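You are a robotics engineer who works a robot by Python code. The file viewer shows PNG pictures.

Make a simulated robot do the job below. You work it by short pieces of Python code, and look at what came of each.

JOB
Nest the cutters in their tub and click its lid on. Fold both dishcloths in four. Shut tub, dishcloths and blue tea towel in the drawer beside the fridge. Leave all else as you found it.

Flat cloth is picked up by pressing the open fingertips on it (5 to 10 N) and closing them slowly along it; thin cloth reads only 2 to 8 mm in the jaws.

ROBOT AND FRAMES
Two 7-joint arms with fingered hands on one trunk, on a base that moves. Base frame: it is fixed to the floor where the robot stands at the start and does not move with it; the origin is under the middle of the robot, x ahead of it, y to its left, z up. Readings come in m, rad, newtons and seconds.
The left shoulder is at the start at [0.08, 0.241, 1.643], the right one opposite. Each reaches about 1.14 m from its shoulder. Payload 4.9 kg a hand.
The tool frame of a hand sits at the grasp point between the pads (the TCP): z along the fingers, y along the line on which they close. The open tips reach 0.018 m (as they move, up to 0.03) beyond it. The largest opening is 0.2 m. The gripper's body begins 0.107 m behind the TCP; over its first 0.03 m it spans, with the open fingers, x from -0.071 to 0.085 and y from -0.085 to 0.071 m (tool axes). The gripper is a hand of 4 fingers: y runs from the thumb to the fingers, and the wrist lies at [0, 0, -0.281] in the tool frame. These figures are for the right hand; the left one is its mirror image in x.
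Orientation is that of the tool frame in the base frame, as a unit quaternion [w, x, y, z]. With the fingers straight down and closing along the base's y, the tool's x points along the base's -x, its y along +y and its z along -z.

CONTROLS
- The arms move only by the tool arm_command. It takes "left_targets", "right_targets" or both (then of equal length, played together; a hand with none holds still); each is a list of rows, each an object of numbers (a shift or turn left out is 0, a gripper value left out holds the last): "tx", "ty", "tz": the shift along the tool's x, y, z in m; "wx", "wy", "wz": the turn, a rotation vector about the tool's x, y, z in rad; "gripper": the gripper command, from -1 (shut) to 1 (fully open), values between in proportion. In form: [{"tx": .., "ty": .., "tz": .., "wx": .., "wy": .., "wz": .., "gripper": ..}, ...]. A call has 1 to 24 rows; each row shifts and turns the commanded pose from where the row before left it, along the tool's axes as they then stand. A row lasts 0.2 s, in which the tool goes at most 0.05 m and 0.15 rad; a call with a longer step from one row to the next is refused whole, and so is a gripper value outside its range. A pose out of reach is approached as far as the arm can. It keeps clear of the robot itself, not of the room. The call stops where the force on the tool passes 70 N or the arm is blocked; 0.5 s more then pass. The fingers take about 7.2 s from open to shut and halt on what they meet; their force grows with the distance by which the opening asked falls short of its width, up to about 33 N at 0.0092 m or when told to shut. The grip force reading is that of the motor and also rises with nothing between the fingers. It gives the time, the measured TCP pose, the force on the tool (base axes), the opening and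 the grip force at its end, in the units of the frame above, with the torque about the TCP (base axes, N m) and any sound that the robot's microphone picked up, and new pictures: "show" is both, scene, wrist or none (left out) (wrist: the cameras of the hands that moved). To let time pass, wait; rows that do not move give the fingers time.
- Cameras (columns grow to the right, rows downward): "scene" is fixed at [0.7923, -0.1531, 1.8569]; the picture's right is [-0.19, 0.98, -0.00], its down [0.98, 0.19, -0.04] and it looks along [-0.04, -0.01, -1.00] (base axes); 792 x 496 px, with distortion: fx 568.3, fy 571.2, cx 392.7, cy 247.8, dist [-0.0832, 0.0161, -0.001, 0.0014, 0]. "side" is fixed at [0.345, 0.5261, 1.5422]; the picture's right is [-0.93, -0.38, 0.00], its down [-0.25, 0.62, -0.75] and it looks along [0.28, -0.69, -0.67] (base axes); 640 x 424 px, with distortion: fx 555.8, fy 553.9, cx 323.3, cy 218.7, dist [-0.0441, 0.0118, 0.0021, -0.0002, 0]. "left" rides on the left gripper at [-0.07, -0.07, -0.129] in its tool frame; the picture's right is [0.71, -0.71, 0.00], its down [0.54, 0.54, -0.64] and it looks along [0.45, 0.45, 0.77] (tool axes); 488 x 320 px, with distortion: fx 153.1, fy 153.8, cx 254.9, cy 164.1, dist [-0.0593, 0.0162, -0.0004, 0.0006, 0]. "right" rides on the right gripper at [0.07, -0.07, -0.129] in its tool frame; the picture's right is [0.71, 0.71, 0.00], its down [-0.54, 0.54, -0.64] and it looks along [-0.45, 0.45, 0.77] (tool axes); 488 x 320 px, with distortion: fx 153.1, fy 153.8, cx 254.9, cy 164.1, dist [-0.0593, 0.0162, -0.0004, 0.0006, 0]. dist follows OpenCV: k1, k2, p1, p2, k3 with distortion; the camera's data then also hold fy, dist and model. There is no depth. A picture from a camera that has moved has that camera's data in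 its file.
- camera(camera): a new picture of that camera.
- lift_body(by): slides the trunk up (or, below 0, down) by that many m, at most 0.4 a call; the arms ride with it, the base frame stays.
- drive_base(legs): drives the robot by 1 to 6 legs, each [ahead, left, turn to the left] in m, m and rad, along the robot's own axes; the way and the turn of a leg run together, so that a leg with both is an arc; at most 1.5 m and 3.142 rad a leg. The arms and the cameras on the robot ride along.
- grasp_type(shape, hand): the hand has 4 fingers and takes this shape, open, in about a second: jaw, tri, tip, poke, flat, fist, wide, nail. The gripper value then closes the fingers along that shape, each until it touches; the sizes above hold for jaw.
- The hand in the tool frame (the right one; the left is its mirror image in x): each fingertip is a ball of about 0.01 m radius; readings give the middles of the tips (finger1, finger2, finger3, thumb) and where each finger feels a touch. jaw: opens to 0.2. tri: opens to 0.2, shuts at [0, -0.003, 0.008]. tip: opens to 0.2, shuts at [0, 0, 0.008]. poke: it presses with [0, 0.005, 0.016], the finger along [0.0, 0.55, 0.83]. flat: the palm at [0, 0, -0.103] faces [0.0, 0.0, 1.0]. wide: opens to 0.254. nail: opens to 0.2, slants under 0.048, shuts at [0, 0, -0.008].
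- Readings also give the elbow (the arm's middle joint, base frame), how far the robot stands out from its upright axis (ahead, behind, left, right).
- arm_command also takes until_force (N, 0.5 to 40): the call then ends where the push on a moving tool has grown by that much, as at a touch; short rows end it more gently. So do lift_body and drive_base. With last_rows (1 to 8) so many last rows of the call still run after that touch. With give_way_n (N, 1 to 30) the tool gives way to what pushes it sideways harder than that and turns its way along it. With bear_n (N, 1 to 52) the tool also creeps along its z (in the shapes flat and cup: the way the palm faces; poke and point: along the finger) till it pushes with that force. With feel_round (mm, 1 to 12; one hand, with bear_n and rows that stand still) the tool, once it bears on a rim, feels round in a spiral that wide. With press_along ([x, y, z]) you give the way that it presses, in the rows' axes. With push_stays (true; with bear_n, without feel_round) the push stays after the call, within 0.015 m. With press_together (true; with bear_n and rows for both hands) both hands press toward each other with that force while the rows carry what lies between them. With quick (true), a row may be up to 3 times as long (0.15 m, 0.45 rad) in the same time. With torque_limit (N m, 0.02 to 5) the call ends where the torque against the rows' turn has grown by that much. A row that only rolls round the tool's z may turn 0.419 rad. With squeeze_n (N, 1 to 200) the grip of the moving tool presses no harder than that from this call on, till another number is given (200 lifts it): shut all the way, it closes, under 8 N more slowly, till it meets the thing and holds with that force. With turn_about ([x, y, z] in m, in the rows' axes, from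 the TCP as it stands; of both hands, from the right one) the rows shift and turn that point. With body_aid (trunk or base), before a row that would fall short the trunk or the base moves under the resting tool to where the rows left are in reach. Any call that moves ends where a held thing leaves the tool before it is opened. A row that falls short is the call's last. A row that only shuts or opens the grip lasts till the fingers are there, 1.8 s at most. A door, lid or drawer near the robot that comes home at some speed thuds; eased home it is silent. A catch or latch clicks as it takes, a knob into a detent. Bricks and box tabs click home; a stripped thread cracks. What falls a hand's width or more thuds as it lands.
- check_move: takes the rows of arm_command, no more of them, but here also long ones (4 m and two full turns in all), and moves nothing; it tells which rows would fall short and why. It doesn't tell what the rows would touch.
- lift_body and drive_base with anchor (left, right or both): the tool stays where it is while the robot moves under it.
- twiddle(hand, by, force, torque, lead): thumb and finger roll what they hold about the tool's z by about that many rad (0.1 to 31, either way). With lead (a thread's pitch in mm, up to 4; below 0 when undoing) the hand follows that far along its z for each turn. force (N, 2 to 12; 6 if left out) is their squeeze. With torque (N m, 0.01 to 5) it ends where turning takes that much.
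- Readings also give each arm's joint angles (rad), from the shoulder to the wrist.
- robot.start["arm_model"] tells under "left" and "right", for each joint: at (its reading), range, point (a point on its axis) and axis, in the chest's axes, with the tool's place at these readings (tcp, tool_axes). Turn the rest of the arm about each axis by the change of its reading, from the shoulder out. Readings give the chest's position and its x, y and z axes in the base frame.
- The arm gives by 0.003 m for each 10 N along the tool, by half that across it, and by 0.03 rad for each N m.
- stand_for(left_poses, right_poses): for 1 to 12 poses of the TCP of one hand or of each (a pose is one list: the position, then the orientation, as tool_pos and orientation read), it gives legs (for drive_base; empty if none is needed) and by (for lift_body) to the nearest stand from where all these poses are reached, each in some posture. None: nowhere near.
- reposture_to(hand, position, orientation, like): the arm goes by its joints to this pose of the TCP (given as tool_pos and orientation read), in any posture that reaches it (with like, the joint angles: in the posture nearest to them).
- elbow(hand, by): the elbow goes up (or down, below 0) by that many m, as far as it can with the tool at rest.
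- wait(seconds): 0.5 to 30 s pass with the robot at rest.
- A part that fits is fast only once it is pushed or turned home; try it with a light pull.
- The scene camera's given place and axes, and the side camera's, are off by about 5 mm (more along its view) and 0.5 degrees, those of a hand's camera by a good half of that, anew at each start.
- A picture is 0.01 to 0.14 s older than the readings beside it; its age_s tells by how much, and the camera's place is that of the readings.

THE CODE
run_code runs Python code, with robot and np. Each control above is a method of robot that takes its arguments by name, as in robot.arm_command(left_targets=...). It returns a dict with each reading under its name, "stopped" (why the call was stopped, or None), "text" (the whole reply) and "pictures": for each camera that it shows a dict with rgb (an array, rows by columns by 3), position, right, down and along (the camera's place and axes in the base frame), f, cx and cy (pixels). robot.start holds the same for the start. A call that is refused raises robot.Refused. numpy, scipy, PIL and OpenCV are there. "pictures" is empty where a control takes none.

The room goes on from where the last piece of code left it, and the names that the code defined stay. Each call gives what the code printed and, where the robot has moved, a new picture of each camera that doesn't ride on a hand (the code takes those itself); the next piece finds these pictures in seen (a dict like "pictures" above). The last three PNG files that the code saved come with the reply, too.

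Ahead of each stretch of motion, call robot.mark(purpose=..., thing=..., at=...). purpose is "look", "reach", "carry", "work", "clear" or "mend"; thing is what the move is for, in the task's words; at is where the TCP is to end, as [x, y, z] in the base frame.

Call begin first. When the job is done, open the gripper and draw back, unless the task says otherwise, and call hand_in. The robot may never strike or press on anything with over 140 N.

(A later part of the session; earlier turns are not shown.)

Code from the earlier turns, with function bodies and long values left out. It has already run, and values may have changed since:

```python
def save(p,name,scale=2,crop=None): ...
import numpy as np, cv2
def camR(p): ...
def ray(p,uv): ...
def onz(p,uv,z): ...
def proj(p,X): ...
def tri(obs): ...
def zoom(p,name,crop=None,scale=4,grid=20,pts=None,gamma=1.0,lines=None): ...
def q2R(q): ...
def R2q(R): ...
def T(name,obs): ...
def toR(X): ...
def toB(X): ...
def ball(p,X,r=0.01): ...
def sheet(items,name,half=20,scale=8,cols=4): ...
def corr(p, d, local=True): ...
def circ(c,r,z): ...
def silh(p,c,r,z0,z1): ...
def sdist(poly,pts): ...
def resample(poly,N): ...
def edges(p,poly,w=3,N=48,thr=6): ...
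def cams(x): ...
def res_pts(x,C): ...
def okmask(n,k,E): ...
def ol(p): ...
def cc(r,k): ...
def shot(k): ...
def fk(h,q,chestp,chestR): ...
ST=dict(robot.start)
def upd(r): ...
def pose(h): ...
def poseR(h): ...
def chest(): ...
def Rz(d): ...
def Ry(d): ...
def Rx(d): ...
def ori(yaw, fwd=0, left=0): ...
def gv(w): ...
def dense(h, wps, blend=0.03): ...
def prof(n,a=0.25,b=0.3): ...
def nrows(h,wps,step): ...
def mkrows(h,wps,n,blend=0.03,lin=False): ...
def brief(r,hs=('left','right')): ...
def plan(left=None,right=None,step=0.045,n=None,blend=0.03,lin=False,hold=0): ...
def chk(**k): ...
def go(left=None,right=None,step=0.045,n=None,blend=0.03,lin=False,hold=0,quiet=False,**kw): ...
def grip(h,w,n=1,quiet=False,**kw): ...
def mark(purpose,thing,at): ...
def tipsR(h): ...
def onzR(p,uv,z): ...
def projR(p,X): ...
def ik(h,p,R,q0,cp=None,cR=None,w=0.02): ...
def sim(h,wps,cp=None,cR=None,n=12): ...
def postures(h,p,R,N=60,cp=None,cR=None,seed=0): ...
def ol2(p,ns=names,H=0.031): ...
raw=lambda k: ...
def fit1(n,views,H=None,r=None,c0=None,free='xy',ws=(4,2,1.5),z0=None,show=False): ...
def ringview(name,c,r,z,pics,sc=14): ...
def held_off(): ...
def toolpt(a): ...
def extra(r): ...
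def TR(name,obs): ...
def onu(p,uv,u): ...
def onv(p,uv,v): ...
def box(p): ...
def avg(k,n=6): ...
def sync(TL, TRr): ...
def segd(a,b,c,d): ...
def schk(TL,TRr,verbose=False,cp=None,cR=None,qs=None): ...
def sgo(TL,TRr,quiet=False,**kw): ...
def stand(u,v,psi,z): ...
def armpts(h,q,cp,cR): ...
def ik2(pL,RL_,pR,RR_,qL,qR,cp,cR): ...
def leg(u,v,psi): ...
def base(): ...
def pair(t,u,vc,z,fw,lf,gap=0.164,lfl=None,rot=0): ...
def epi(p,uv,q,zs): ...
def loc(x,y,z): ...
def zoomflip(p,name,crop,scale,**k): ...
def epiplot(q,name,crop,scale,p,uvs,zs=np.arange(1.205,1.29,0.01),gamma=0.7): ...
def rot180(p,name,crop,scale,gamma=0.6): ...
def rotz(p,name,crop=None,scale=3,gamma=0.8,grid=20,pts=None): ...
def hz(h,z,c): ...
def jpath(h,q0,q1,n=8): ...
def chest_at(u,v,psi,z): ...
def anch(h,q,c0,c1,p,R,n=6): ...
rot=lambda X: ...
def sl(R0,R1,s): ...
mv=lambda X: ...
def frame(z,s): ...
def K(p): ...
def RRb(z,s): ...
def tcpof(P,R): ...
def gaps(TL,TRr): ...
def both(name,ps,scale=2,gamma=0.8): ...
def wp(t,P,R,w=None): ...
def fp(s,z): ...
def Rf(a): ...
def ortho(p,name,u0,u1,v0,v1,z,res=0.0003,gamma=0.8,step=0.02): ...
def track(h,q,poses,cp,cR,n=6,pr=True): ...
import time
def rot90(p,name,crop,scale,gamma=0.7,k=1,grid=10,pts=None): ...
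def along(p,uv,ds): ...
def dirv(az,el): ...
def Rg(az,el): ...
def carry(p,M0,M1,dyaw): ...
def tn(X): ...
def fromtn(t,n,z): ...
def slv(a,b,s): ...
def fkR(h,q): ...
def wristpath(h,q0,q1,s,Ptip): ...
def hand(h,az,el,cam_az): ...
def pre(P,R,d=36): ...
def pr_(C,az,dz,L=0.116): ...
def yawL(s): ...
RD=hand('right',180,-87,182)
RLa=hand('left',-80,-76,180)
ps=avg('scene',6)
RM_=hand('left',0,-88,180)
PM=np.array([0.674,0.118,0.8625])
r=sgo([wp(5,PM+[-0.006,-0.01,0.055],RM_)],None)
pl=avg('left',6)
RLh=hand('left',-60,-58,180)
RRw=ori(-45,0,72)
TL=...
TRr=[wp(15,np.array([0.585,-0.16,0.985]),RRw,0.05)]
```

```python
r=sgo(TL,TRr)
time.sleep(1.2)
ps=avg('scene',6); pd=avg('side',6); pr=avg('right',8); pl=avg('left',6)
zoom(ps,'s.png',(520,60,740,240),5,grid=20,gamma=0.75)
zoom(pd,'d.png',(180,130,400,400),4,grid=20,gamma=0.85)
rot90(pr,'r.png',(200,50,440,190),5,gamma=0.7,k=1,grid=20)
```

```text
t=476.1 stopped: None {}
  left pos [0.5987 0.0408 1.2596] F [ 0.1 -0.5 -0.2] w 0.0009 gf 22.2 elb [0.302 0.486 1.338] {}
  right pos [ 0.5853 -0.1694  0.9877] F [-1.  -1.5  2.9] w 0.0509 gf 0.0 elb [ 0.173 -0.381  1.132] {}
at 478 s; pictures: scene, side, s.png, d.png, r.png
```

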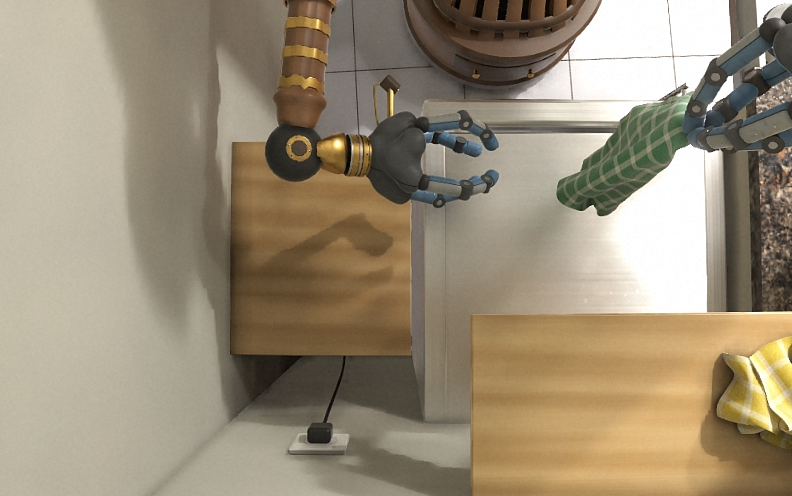

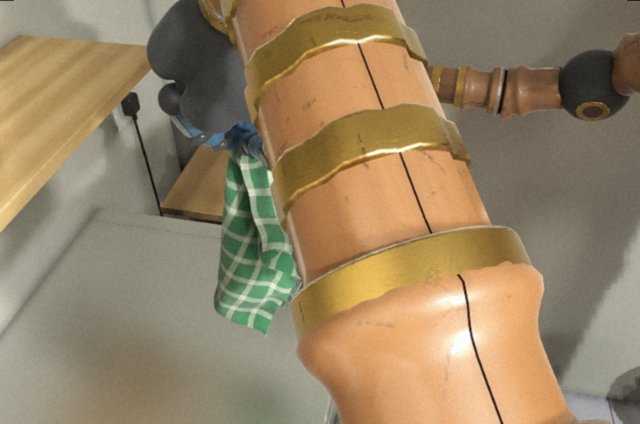

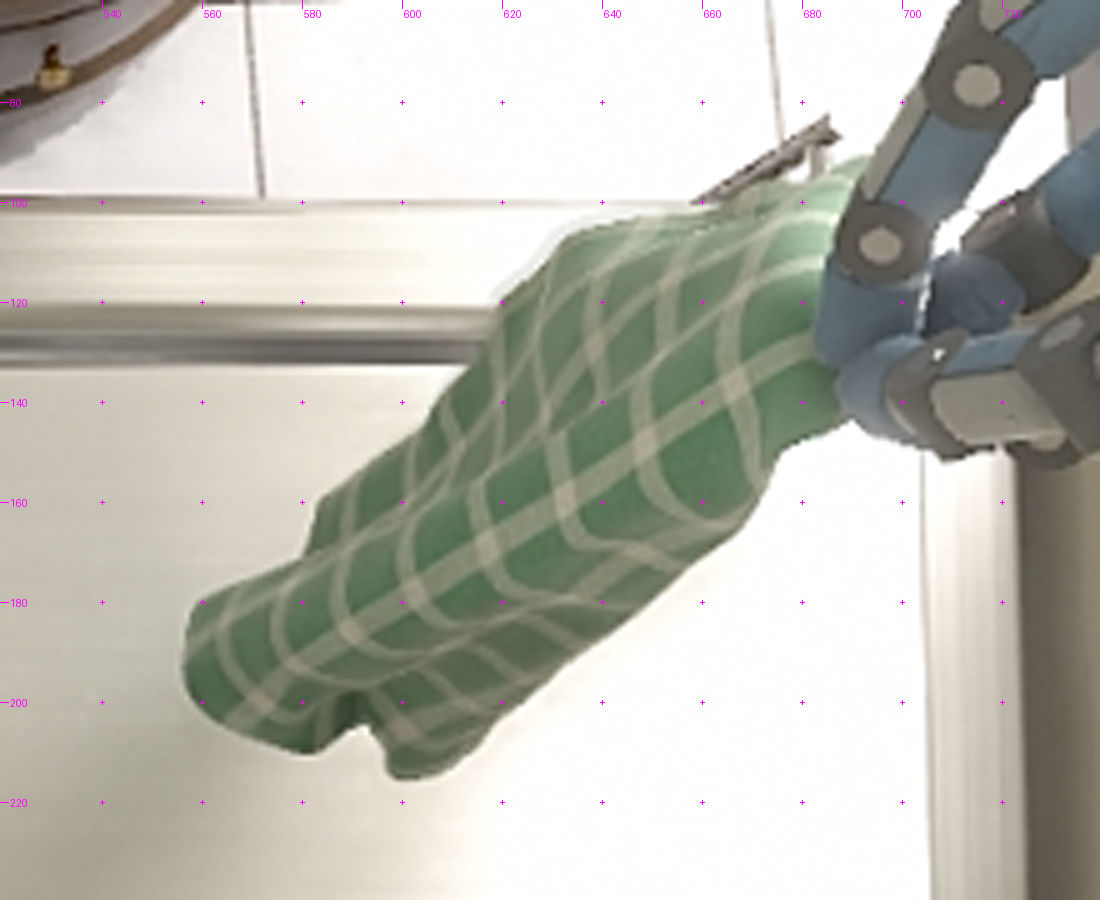

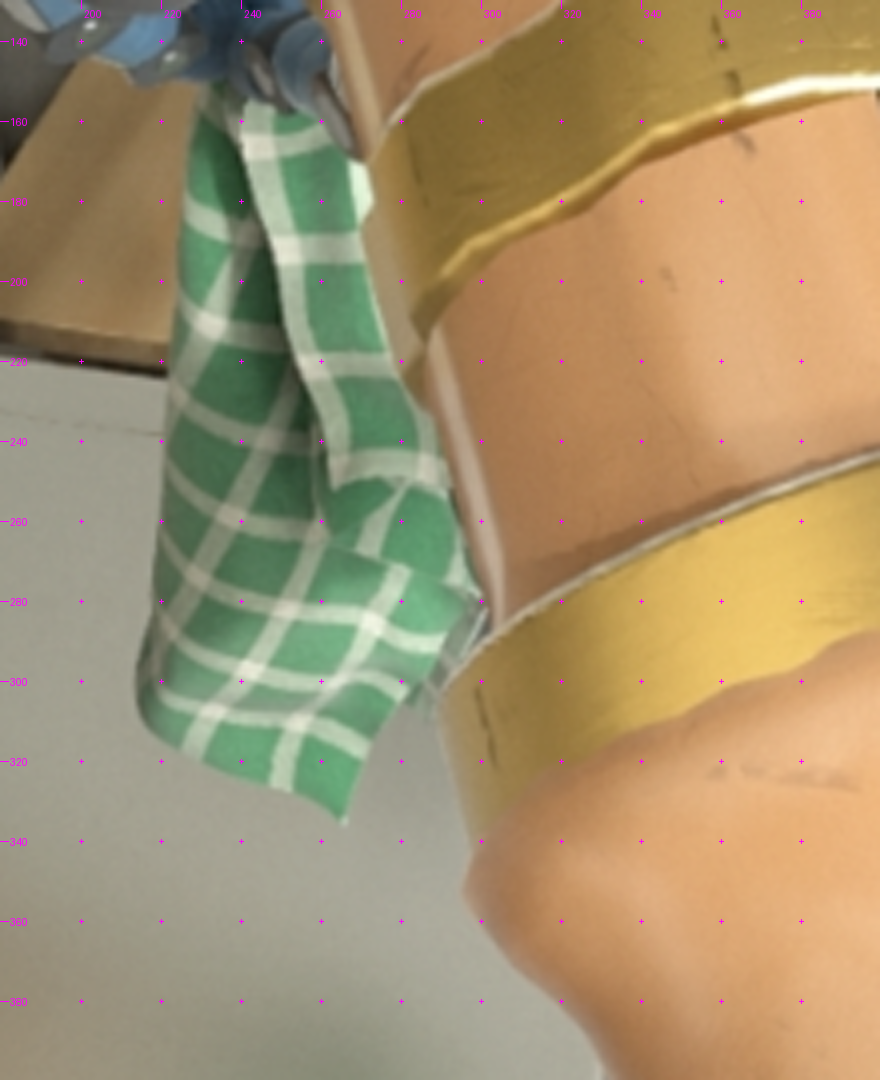

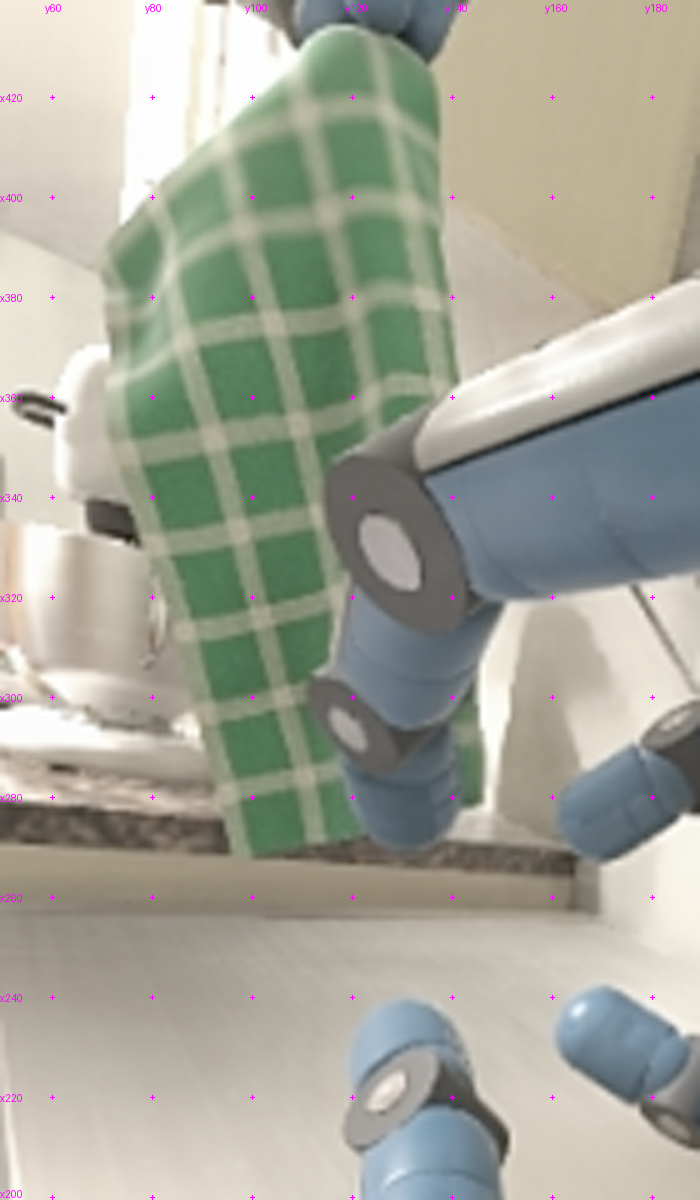

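```python
for nm,a in (('c4',(418,127)),('c3',(417,111))):
    for b in ((666,137),(667,119)):
        TR(nm+str(b),[(pr,a),(ps,b)])
TR('c4 r3',[(pr,(398,131)),(ps,(649,148))])
TR('c4 r4',[(pr,(380,135)),(ps,(631,159))])
TR('c4 r5',[(pr,(362,137)),(ps,(616,169))])
print(tipsR('left').mean(0))
zoom(ps,'s.png',(545,140,665,225),10,grid=10,gamma=0.7)
rot90(pr,'r.png',(255,80,375,160),9,gamma=0.6,k=1,grid=10)
```

```text
c4(666, 137) [0.5973 0.014  1.2174] [array([-0.3,  0.3]), array([ 0.1, -0.5])]
c4(667, 119) [0.5869 0.0124 1.2187] [array([ 5.4, -5. ]), array([-2. ,  8.2])]
c3(666, 137) [0.5842 0.0227 1.2044] [array([-5.6,  5.8]), array([ 1.7, -8.9])]
c3(667, 119) [0.5737 0.0214 1.2059] [array([-0.1,  0.1]), array([ 0. , -0.1])]
c4 r3 [0.605  0.006  1.1895] [array([ 0.1, -0.1]), array([-0. ,  0.2])]
c4 r4 [ 0.6128 -0.0047  1.1618] [array([-0. ,  0.1]), array([ 0. , -0.1])]
c4 r5 [ 0.6193 -0.0124  1.1333] [array([-0.4,  0.6]), array([ 0.4, -0.9])]
[0.5996 0.0362 1.2516]
at 478 s; pictures: s.png, r.png
```

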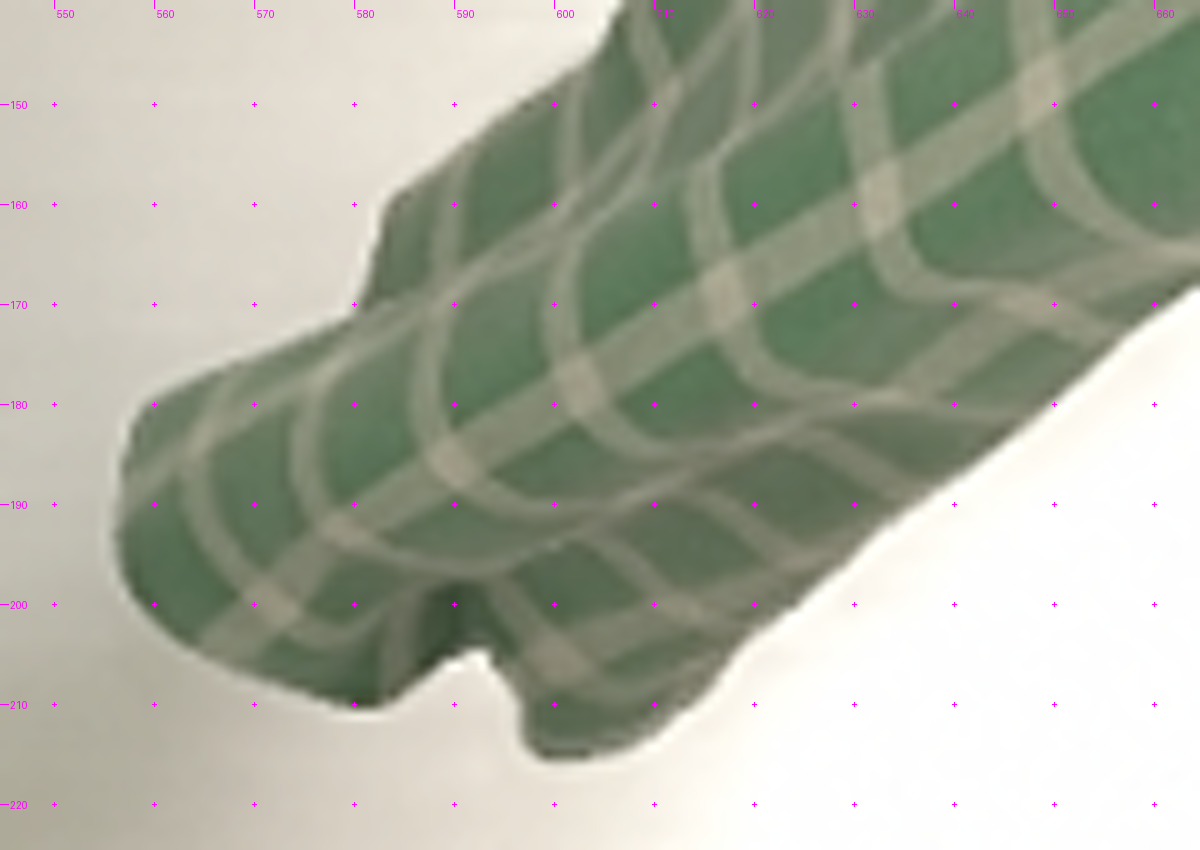

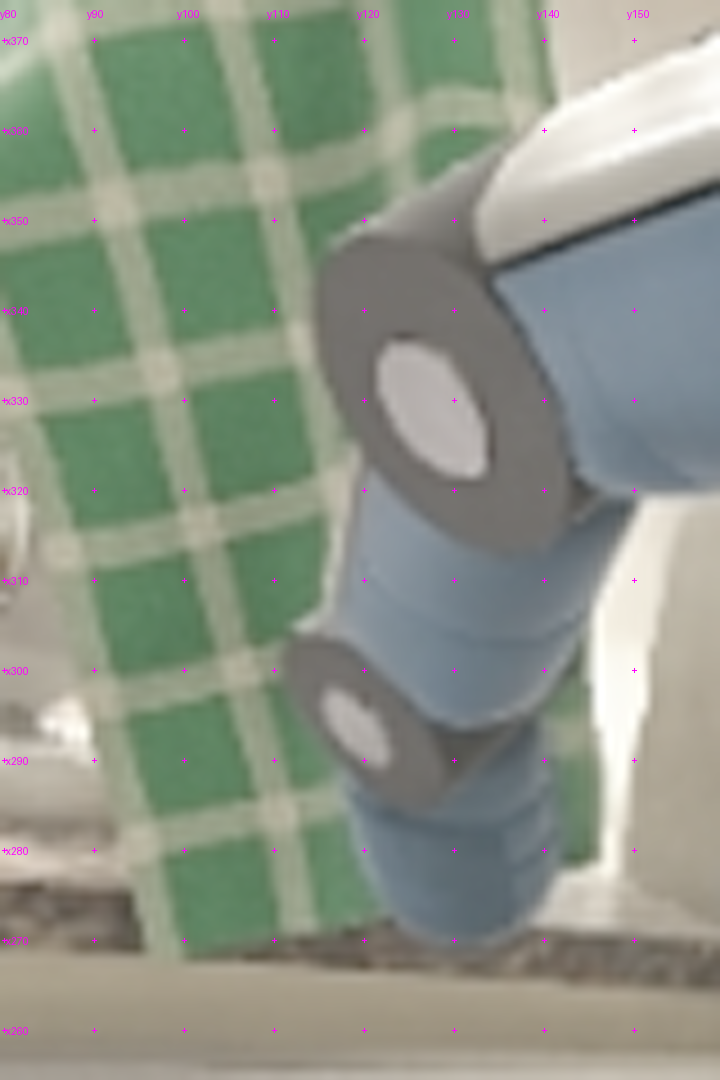

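```python
rot90(pl,'l.png',(170,20,340,170),6,gamma=0.8,k=2,grid=20)
zoom(pd,'d.png',(230,220,330,345),8,grid=10,gamma=0.85)
Mh=tipsR('left').mean(0)
for X in along(pr,(268,97),np.arange(0.28,0.42,0.015)):
    X=X.ravel(); print('  ',np.round(X,3),round(np.linalg.norm(X-Mh),3),'scene',np.round(projR(ps,X),0),'side',np.round(projR(pd,X),0),'left',np.round(projR(pl,X),0))
```

```text
[ 0.565 -0.028  0.965] 0.296 scene [565. 153.] side [299. 289.] left [295.  33.]
   [ 0.569 -0.014  0.961] 0.296 scene [573. 156.] side [294. 298.] left [302.  36.]
   [ 0.573 -0.     0.958] 0.297 scene [581. 159.] side [288. 307.] left [308.  40.]
   [0.577 0.014 0.955] 0.299 scene [589. 162.] side [283. 317.] left [315.  43.]
   [0.582 0.028 0.951] 0.301 scene [597. 165.] side [277. 326.] left [321.  46.]
   [0.586 0.042 0.948] 0.304 scene [605. 167.] side [272. 336.] left [328.  49.]
   [0.59  0.056 0.944] 0.308 scene [612. 170.] side [266. 346.] left [334.  52.]
   [0.594 0.07  0.941] 0.312 scene [620. 173.] side [260. 356.] left [340.  55.]
   [0.598 0.084 0.938] 0.318 scene [628. 176.] side [254. 366.] left [347.  58.]
   [0.602 0.098 0.934] 0.323 scene [635. 179.] side [248. 377.] left [353.  61.]
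at 478 s; pictures: l.png, d.png
```

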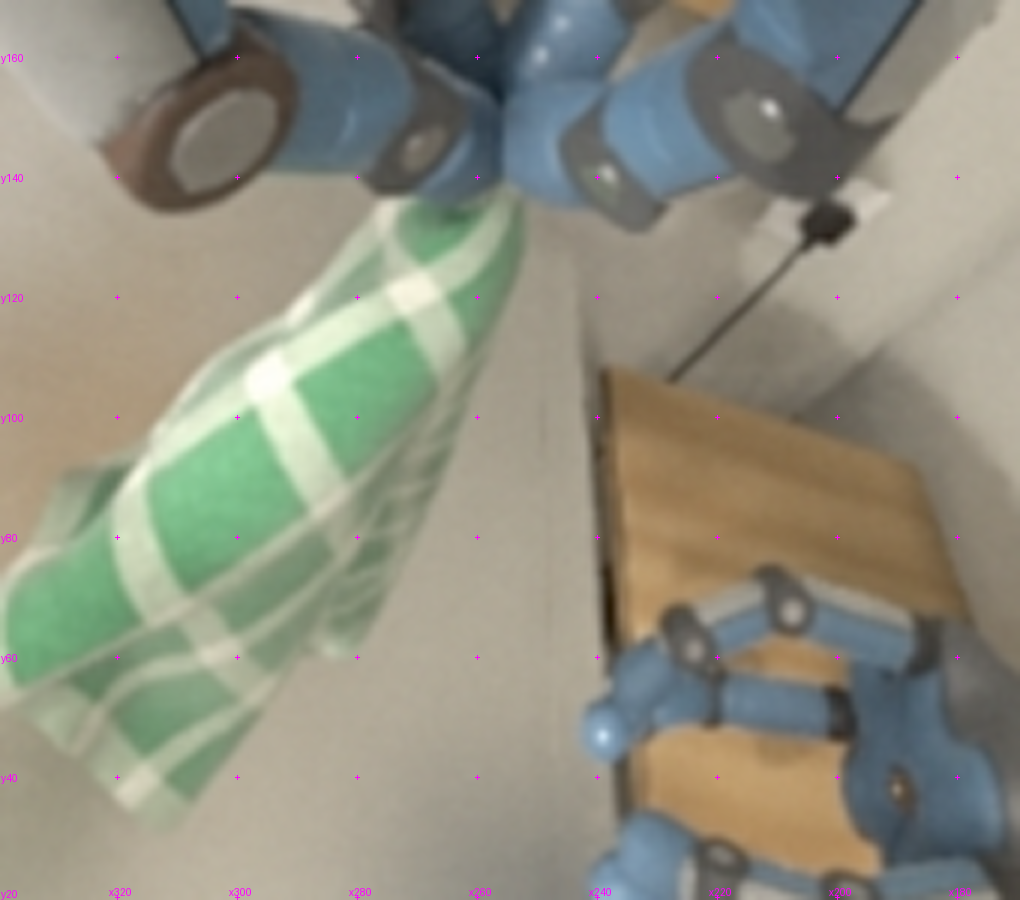

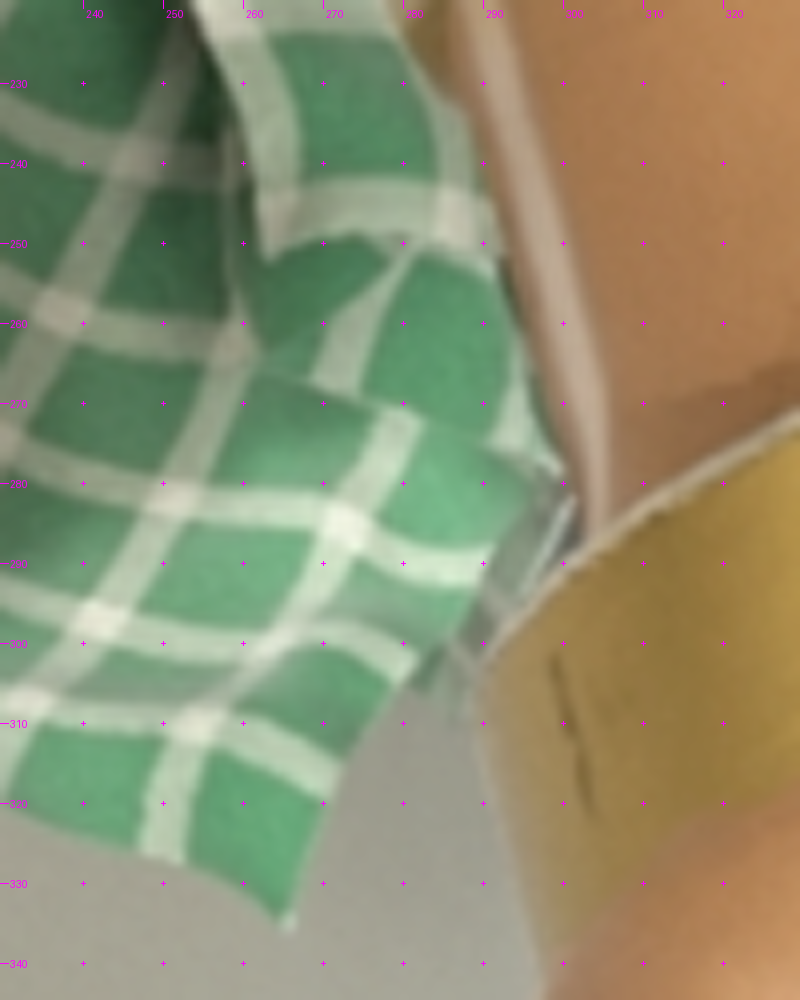

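```python
RDp=hand('right',-4,-4,90)
XD=np.array([0.589,-0.001,0.981])
R0=poseR('right')[1]
TRr=[wp(5,np.array([0.53,-0.135,0.985]),sl(R0,RDp,0.28),0.048),wp(11,np.array([0.505,-0.05,0.985]),sl(R0,RDp,0.72),0.045),wp(17,XD-0.06*RDp[:,2],RDp,0.042)]
schk(None,TRr,True)
```

```text
right 17 max step 0.019 0.134
['every row is in reach']
1  [ 0.58 -0.17  0.99] [ 0.8  0.6 -0.7  1.1  1.6 -1.6 -0.8] 0.00 el [ 0.16 -0.38  1.12] |
2  [ 0.57 -0.16  0.99] [ 0.8  0.5 -0.7  1.2  1.6 -1.6 -0.8] 0.00 el [ 0.13 -0.37  1.1 ] |
3  [ 0.55 -0.16  0.99] [ 0.9  0.4 -0.7  1.4  1.5 -1.5 -0.7] 0.00 el [ 0.08 -0.34  1.07] |
4  [ 0.54 -0.15  0.99] [ 1.   0.2 -0.7  1.5  1.4 -1.5 -0.7] 0.00 el [ 0.04 -0.3   1.05] |
5  [ 0.53 -0.14  0.99] [ 1.   0.1 -0.7  1.6  1.4 -1.5 -0.6] 0.00 el [ 0.01 -0.26  1.04] |
6  [ 0.52 -0.13  0.99] [ 1.  -0.  -0.7  1.7  1.3 -1.4 -0.6] 0.00 el [-0.02 -0.22  1.03] |
7  [ 0.51 -0.12  0.99] [ 1.  -0.1 -0.6  1.8  1.2 -1.3 -0.6] 0.00 el [-0.05 -0.17  1.03] |
8  [ 0.5  -0.1   0.99] [ 1.  -0.3 -0.6  1.9  1.2 -1.2 -0.7] 0.00 el [-0.08 -0.12  1.04] |
9  [ 0.5  -0.08  0.99] [ 1.  -0.4 -0.6  1.9  1.1 -1.1 -0.7] 0.00 el [-0.11 -0.08  1.06] |
10  [ 0.5  -0.07  0.99] [ 1.1 -0.5 -0.7  2.   1.1 -0.9 -0.7] 0.00 el [-0.13 -0.04  1.08] |
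11  [ 0.49 -0.05  0.99] [ 1.1 -0.6 -0.7  2.   1.1 -0.8 -0.8] 0.00 el [-0.14 -0.01  1.09] |
12  [ 0.5  -0.04  0.99] [ 1.1 -0.7 -0.7  2.   1.1 -0.7 -0.9] 0.00 el [-0.15  0.02  1.11] |
13  [ 0.5  -0.03  0.99] [ 1.1 -0.7 -0.8  1.9  1.2 -0.5 -1. ] 0.00 el [-0.16  0.04  1.12] |
14  [ 0.51 -0.02  0.99] [ 1.1 -0.7 -0.8  1.9  1.3 -0.4 -1.2] 0.00 el [-0.16  0.05  1.13] |
15  [ 0.51 -0.01  0.99] [ 1.2 -0.8 -0.9  1.8  1.5 -0.4 -1.4] 0.00 el [-0.15  0.08  1.15] |
16  [0.52 0.   0.99] [ 1.3 -0.9 -0.9  1.8  1.6 -0.4 -1.6] 0.00 el [-0.13  0.11  1.18] |
17  [0.52 0.   0.99] [ 1.3 -0.9 -0.9  1.8  1.7 -0.4 -1.7] 0.00 el [-0.12  0.12  1.19] |
at 478 s; pictures: scene, side
```

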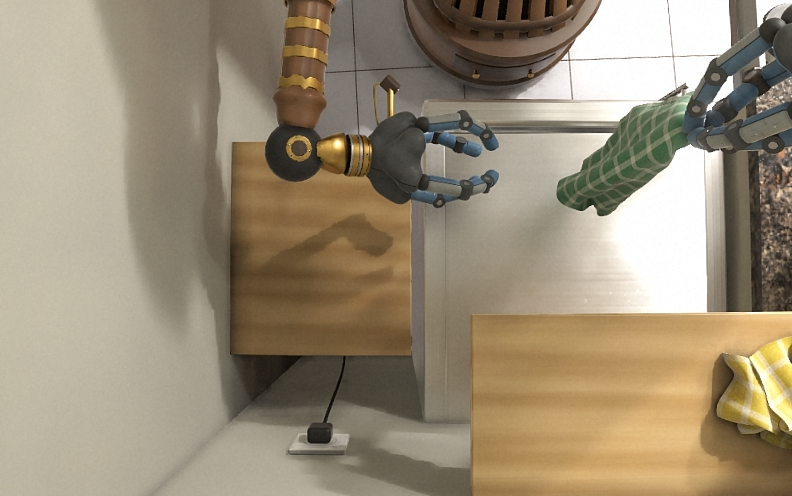

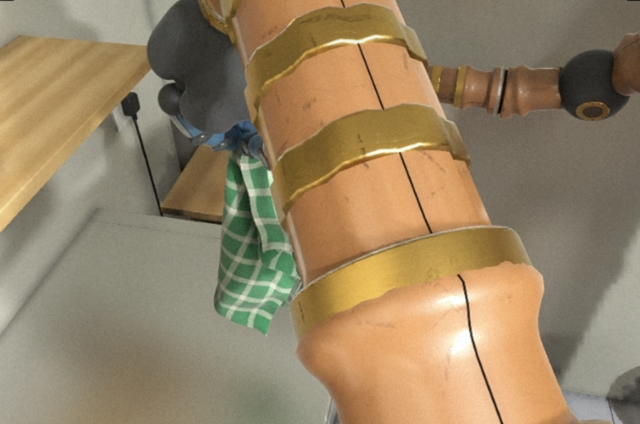

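```python
RDp=hand('right',33,-10,123)
XD=np.array([0.615,0.0,0.981])
RL0=poseR('left')[1]; Mh=poseR('left')[0]+0.011*RL0[:,2]
TL=[wp(12,Mh,Rz(40)@RL0)]
TRr=[wp(5,np.array([0.555,-0.125,0.99]),sl(R0,RDp,0.4),0.048),wp(12,XD-0.07*RDp[:,2],RDp,0.042)]
schk(TL,TRr,True)
```

```text
left 12 max step 0.0 0.087
right 12 max step 0.017 0.115
min hand gap 0.327
['every row is in reach']
1  [0.6  0.04 1.26] [ 0.6  1.2 -1.2  1.8  1.3 -1.4  0.4] 0.00 el [0.31 0.48 1.34] | [ 0.58 -0.17  0.99] [ 0.8  0.6 -0.7  1.1  1.6 -1.6 -0.8] 0.00 el [ 0.17 -0.38  1.13] | 0.72
2  [0.6  0.04 1.26] [ 0.6  1.2 -1.2  1.8  1.2 -1.4  0.4] 0.00 el [0.31 0.48 1.34] | [ 0.57 -0.16  0.99] [ 0.8  0.5 -0.7  1.2  1.6 -1.6 -0.8] 0.00 el [ 0.14 -0.37  1.11] | 0.72
3  [0.6  0.04 1.26] [ 0.6  1.2 -1.2  1.8  1.2 -1.4  0.5] 0.00 el [0.31 0.48 1.34] | [ 0.56 -0.15  0.99] [ 0.9  0.4 -0.7  1.3  1.5 -1.5 -0.7] 0.00 el [ 0.1  -0.35  1.08] | 0.71
4  [0.6  0.04 1.26] [ 0.6  1.2 -1.2  1.9  1.2 -1.5  0.6] 0.00 el [0.31 0.48 1.33] | [ 0.55 -0.14  0.99] [ 0.9  0.3 -0.7  1.5  1.5 -1.5 -0.7] 0.00 el [ 0.07 -0.32  1.06] | 0.70
5  [0.6  0.04 1.26] [ 0.6  1.2 -1.2  1.9  1.1 -1.5  0.7] 0.00 el [0.31 0.48 1.33] | [ 0.55 -0.13  0.99] [ 0.9  0.2 -0.7  1.6  1.4 -1.4 -0.6] 0.00 el [ 0.04 -0.29  1.05] | 0.68
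6  [0.6  0.04 1.26] [ 0.6  1.2 -1.2  1.9  1.1 -1.5  0.8] 0.00 el [0.31 0.48 1.33] | [ 0.55 -0.12  0.99] [ 1.   0.1 -0.7  1.6  1.4 -1.4 -0.6] 0.00 el [ 0.02 -0.27  1.04] | 0.66
7  [0.6  0.04 1.26] [ 0.6  1.2 -1.2  1.9  1.  -1.5  0.9] 0.00 el [0.31 0.47 1.33] | [ 0.55 -0.11  0.99] [ 1.   0.  -0.7  1.7  1.3 -1.3 -0.6] 0.00 el [-0.01 -0.23  1.04] | 0.64
8  [0.6  0.04 1.26] [ 0.5  1.2 -1.2  1.9  1.  -1.6  1. ] 0.00 el [0.32 0.46 1.33] | [ 0.55 -0.09  0.99] [ 1.  -0.1 -0.7  1.8  1.2 -1.2 -0.5] 0.00 el [-0.03 -0.2   1.03] | 0.61
9  [0.6  0.04 1.26] [ 0.5  1.2 -1.2  2.   0.9 -1.6  1.1] 0.00 el [0.32 0.46 1.33] | [ 0.55 -0.07  0.99] [ 1.  -0.2 -0.7  1.8  1.1 -1.  -0.5] 0.00 el [-0.06 -0.16  1.03] | 0.59
10  [0.6  0.04 1.26] [ 0.5  1.2 -1.2  2.   0.9 -1.6  1.1] 0.00 el [0.32 0.45 1.33] | [ 0.55 -0.06  0.99] [ 1.  -0.2 -0.7  1.9  1.1 -0.9 -0.5] 0.00 el [-0.07 -0.14  1.04] | 0.57
11  [0.6  0.04 1.26] [ 0.5  1.2 -1.2  2.   0.9 -1.6  1.2] 0.00 el [0.32 0.45 1.33] | [ 0.55 -0.05  1.  ] [ 1.  -0.3 -0.8  1.9  1.1 -0.9 -0.5] 0.00 el [-0.09 -0.12  1.04] | 0.56
12  [0.6  0.04 1.26] [ 0.5  1.2 -1.2  2.   0.9 -1.6  1.2] 0.00 el [0.32 0.45 1.33] | [ 0.55 -0.04  1.  ] [ 1.  -0.3 -0.8  1.9  1.  -0.8 -0.5] 0.00 el [-0.09 -0.11  1.04] | 0.55
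at 478 s; pictures: scene, side
```

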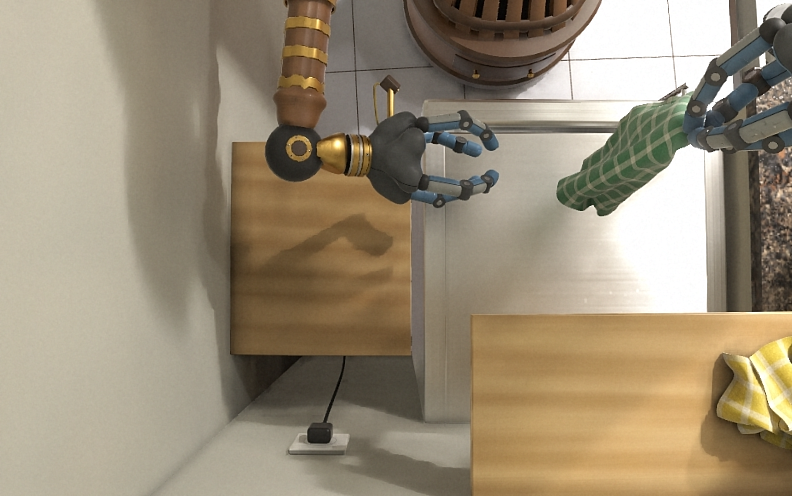

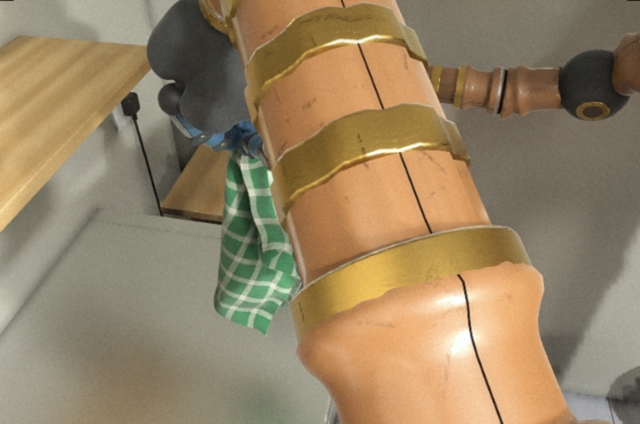

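```python
mark('reach','green dishcloth',list(XD))
r=sgo(TL,TRr)
print(ST['right_joint angles'])
time.sleep(1.2)
ps=avg('scene',6); pd=avg('side',6); pr=avg('right',8)
zoom(ps,'s.png',(510,100,700,240),6,grid=20,gamma=0.75)
zoom(pd,'d.png',(190,200,350,360),6,grid=20,gamma=0.85)
rot90(pr,'r.png',(190,60,350,210),6,gamma=0.7,k=1,grid=10)
```

```text
t=481.6 stopped: None {}
  left pos [0.5957 0.0375 1.2594] F [0.1 1.  0.5] w 0.0009 gf 21.7 elb [0.323 0.449 1.341] {}
  right pos [ 0.5478 -0.0439  0.9949] F [-1.1 -0.4  1.4] w 0.0424 gf 0.0 elb [-0.092 -0.104  1.046] {}
[1.0, -0.318, -0.787, 1.897, 1.028, -0.857, -0.497]
at 482 s; pictures: scene, side, s.png, d.png, r.png
```

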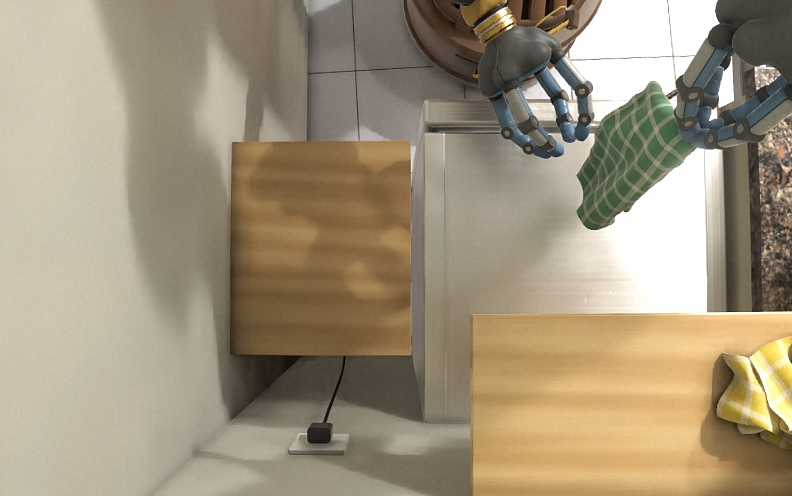

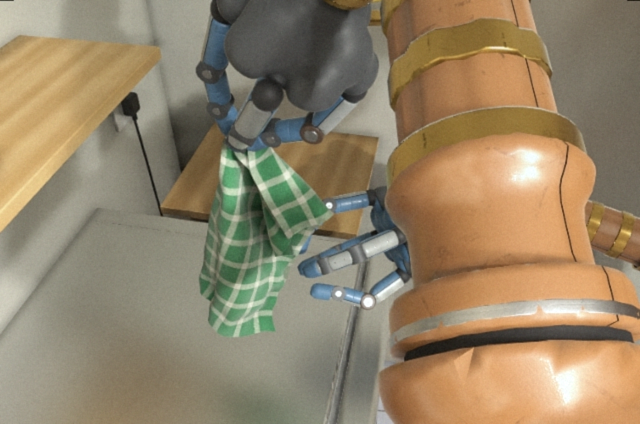

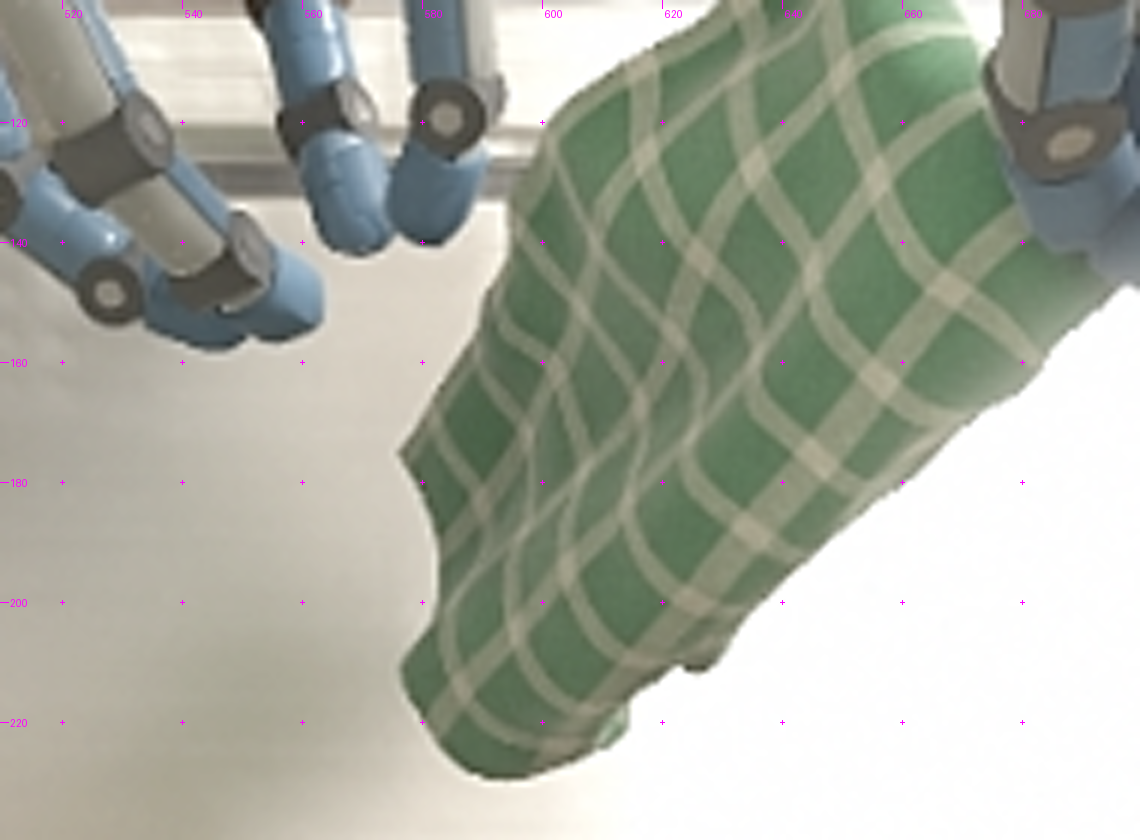

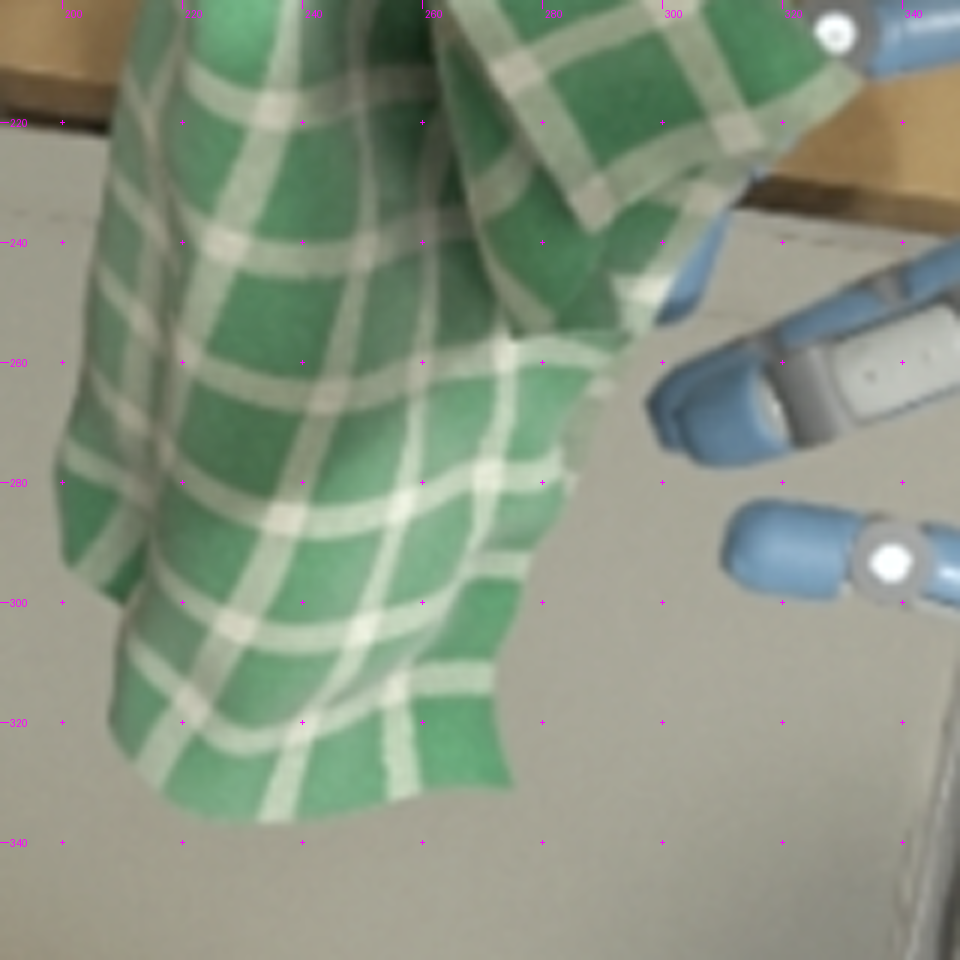

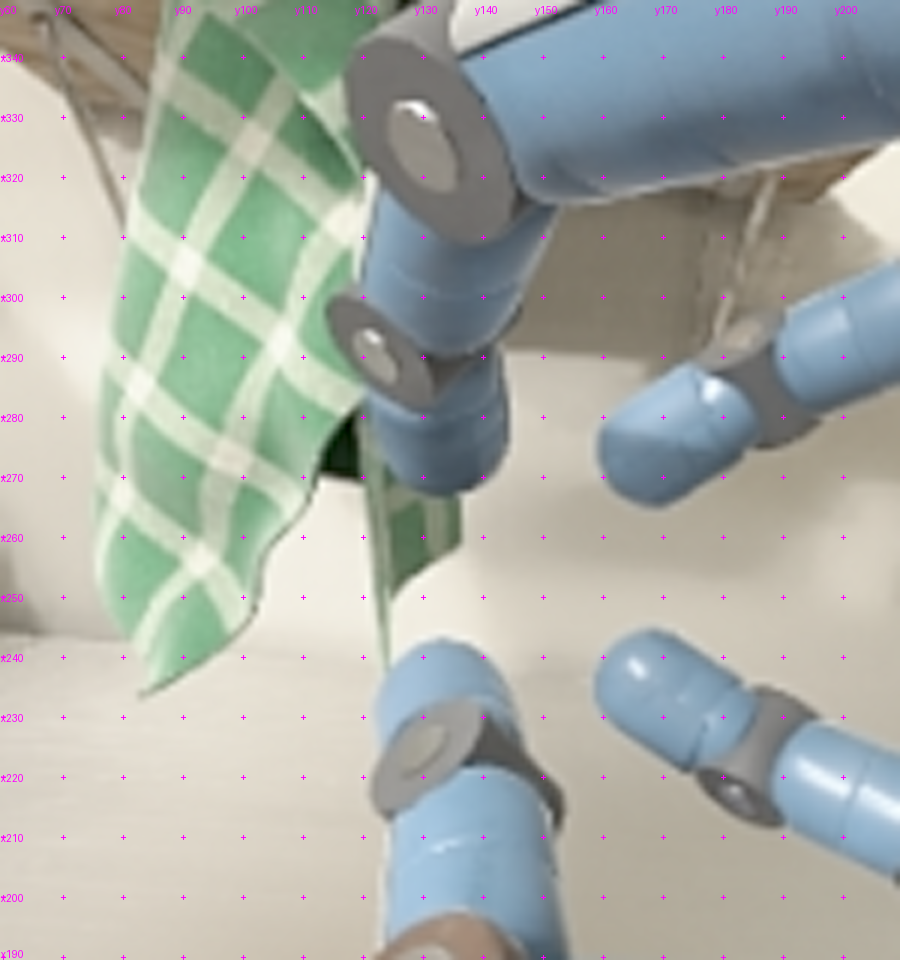

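```python
Dd=TR('D',[(ps,(576.5,175)),(pr,(237,124))])
for X in along(ps,(583.5,192),np.arange(0.93,1.0,0.012)):
    X=X.ravel(); print(np.round(X,3),round(np.linalg.norm(X-Dd),3),np.round(projR(pr,X),0))
Cc=TR('C',[(pd,(275,331)),(pr,(233,82))])
TR('Cside1',[(pd,(272,312)),(pr,(247,101))])
TR('Cside2',[(pd,(277,294)),(pr,(266,110))])
TR('Cside3',[(pd,(283,278)),(pr,(283,119))])
TR('Dside1',[(ps,(582,166)),(pr,(256,122.5))])
TR('Dside2',[(ps,(590,157)),(pr,(273,121))])
```

```text
D [ 0.5996 -0.0063  0.9584] [array([ 1.2, -0.1]), array([-0.5,  1.2])]
[ 0.63  -0.005  0.981] 0.038 [256. 128.]
[ 0.628 -0.001  0.97 ] 0.031 [249. 125.]
[0.627 0.003 0.958] 0.029 [242. 122.]
[0.625 0.006 0.947] 0.031 [235. 119.]
[0.624 0.01  0.936] 0.037 [227. 115.]
[0.622 0.014 0.924] 0.046 [220. 112.]
C [0.58   0.0416 0.9565] [array([0.5, 1.5]), array([1. , 1.5])]
Cside1 [0.5885 0.0234 0.973 ] [array([0.1, 0.3]), array([0.2, 0.3])]
Cside2 [0.5834 0.0129 0.9985] [array([-0. , -0.1]), array([-0. , -0.1])]
Cside3 [0.5772 0.0029 1.0199] [array([ 0. , -0.4]), array([-0.3, -0.4])]
Dside1 [ 0.5897 -0.0049  0.9857] [array([ 2. , -0.3]), array([-0.9,  2.2])]
Dside2 [ 0.5802 -0.0015  1.0081] [array([ 0.9, -0.2]), array([-0.5,  1.1])]
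at 482 s; pictures: none, as the robot has not moved
```

```python
RDq=hand('right',26,-8,116)
XD=np.array([0.6135,-0.003,0.977])
TRr=[wp(4,np.array([0.583,-0.02,0.957]),sl(RDp,RDq,0.6),0.034),wp(7,np.array([0.611,-0.005,0.953]),RDq,0.032),wp(11,XD,RDq,0.032)]
schk(None,TRr,False)
r=sgo(None,TRr)
time.sleep(0.5)
ps=avg('scene',4); pd=avg('side',4); pr=avg('right',6)
zoom(ps,'s.png',(530,120,660,230),7,grid=20,gamma=0.75)
zoom(pd,'d.png',(210,220,350,350),6,grid=20,gamma=0.85)
rot90(pr,'r.png',(200,70,330,200),7,gamma=0.7,k=1,grid=10)
```

```text
right 11 max step 0.016 0.025
['every row is in reach']
t=484.6 stopped: None {}
  right pos [ 0.6045 -0.0082  0.979 ] F [-1.3  0.5 -0.4] w 0.0317 gf 0.1 elb [-0.064 -0.126  1.04 ] {}
at 485 s; pictures: scene, side, s.png, d.png, r.png
```

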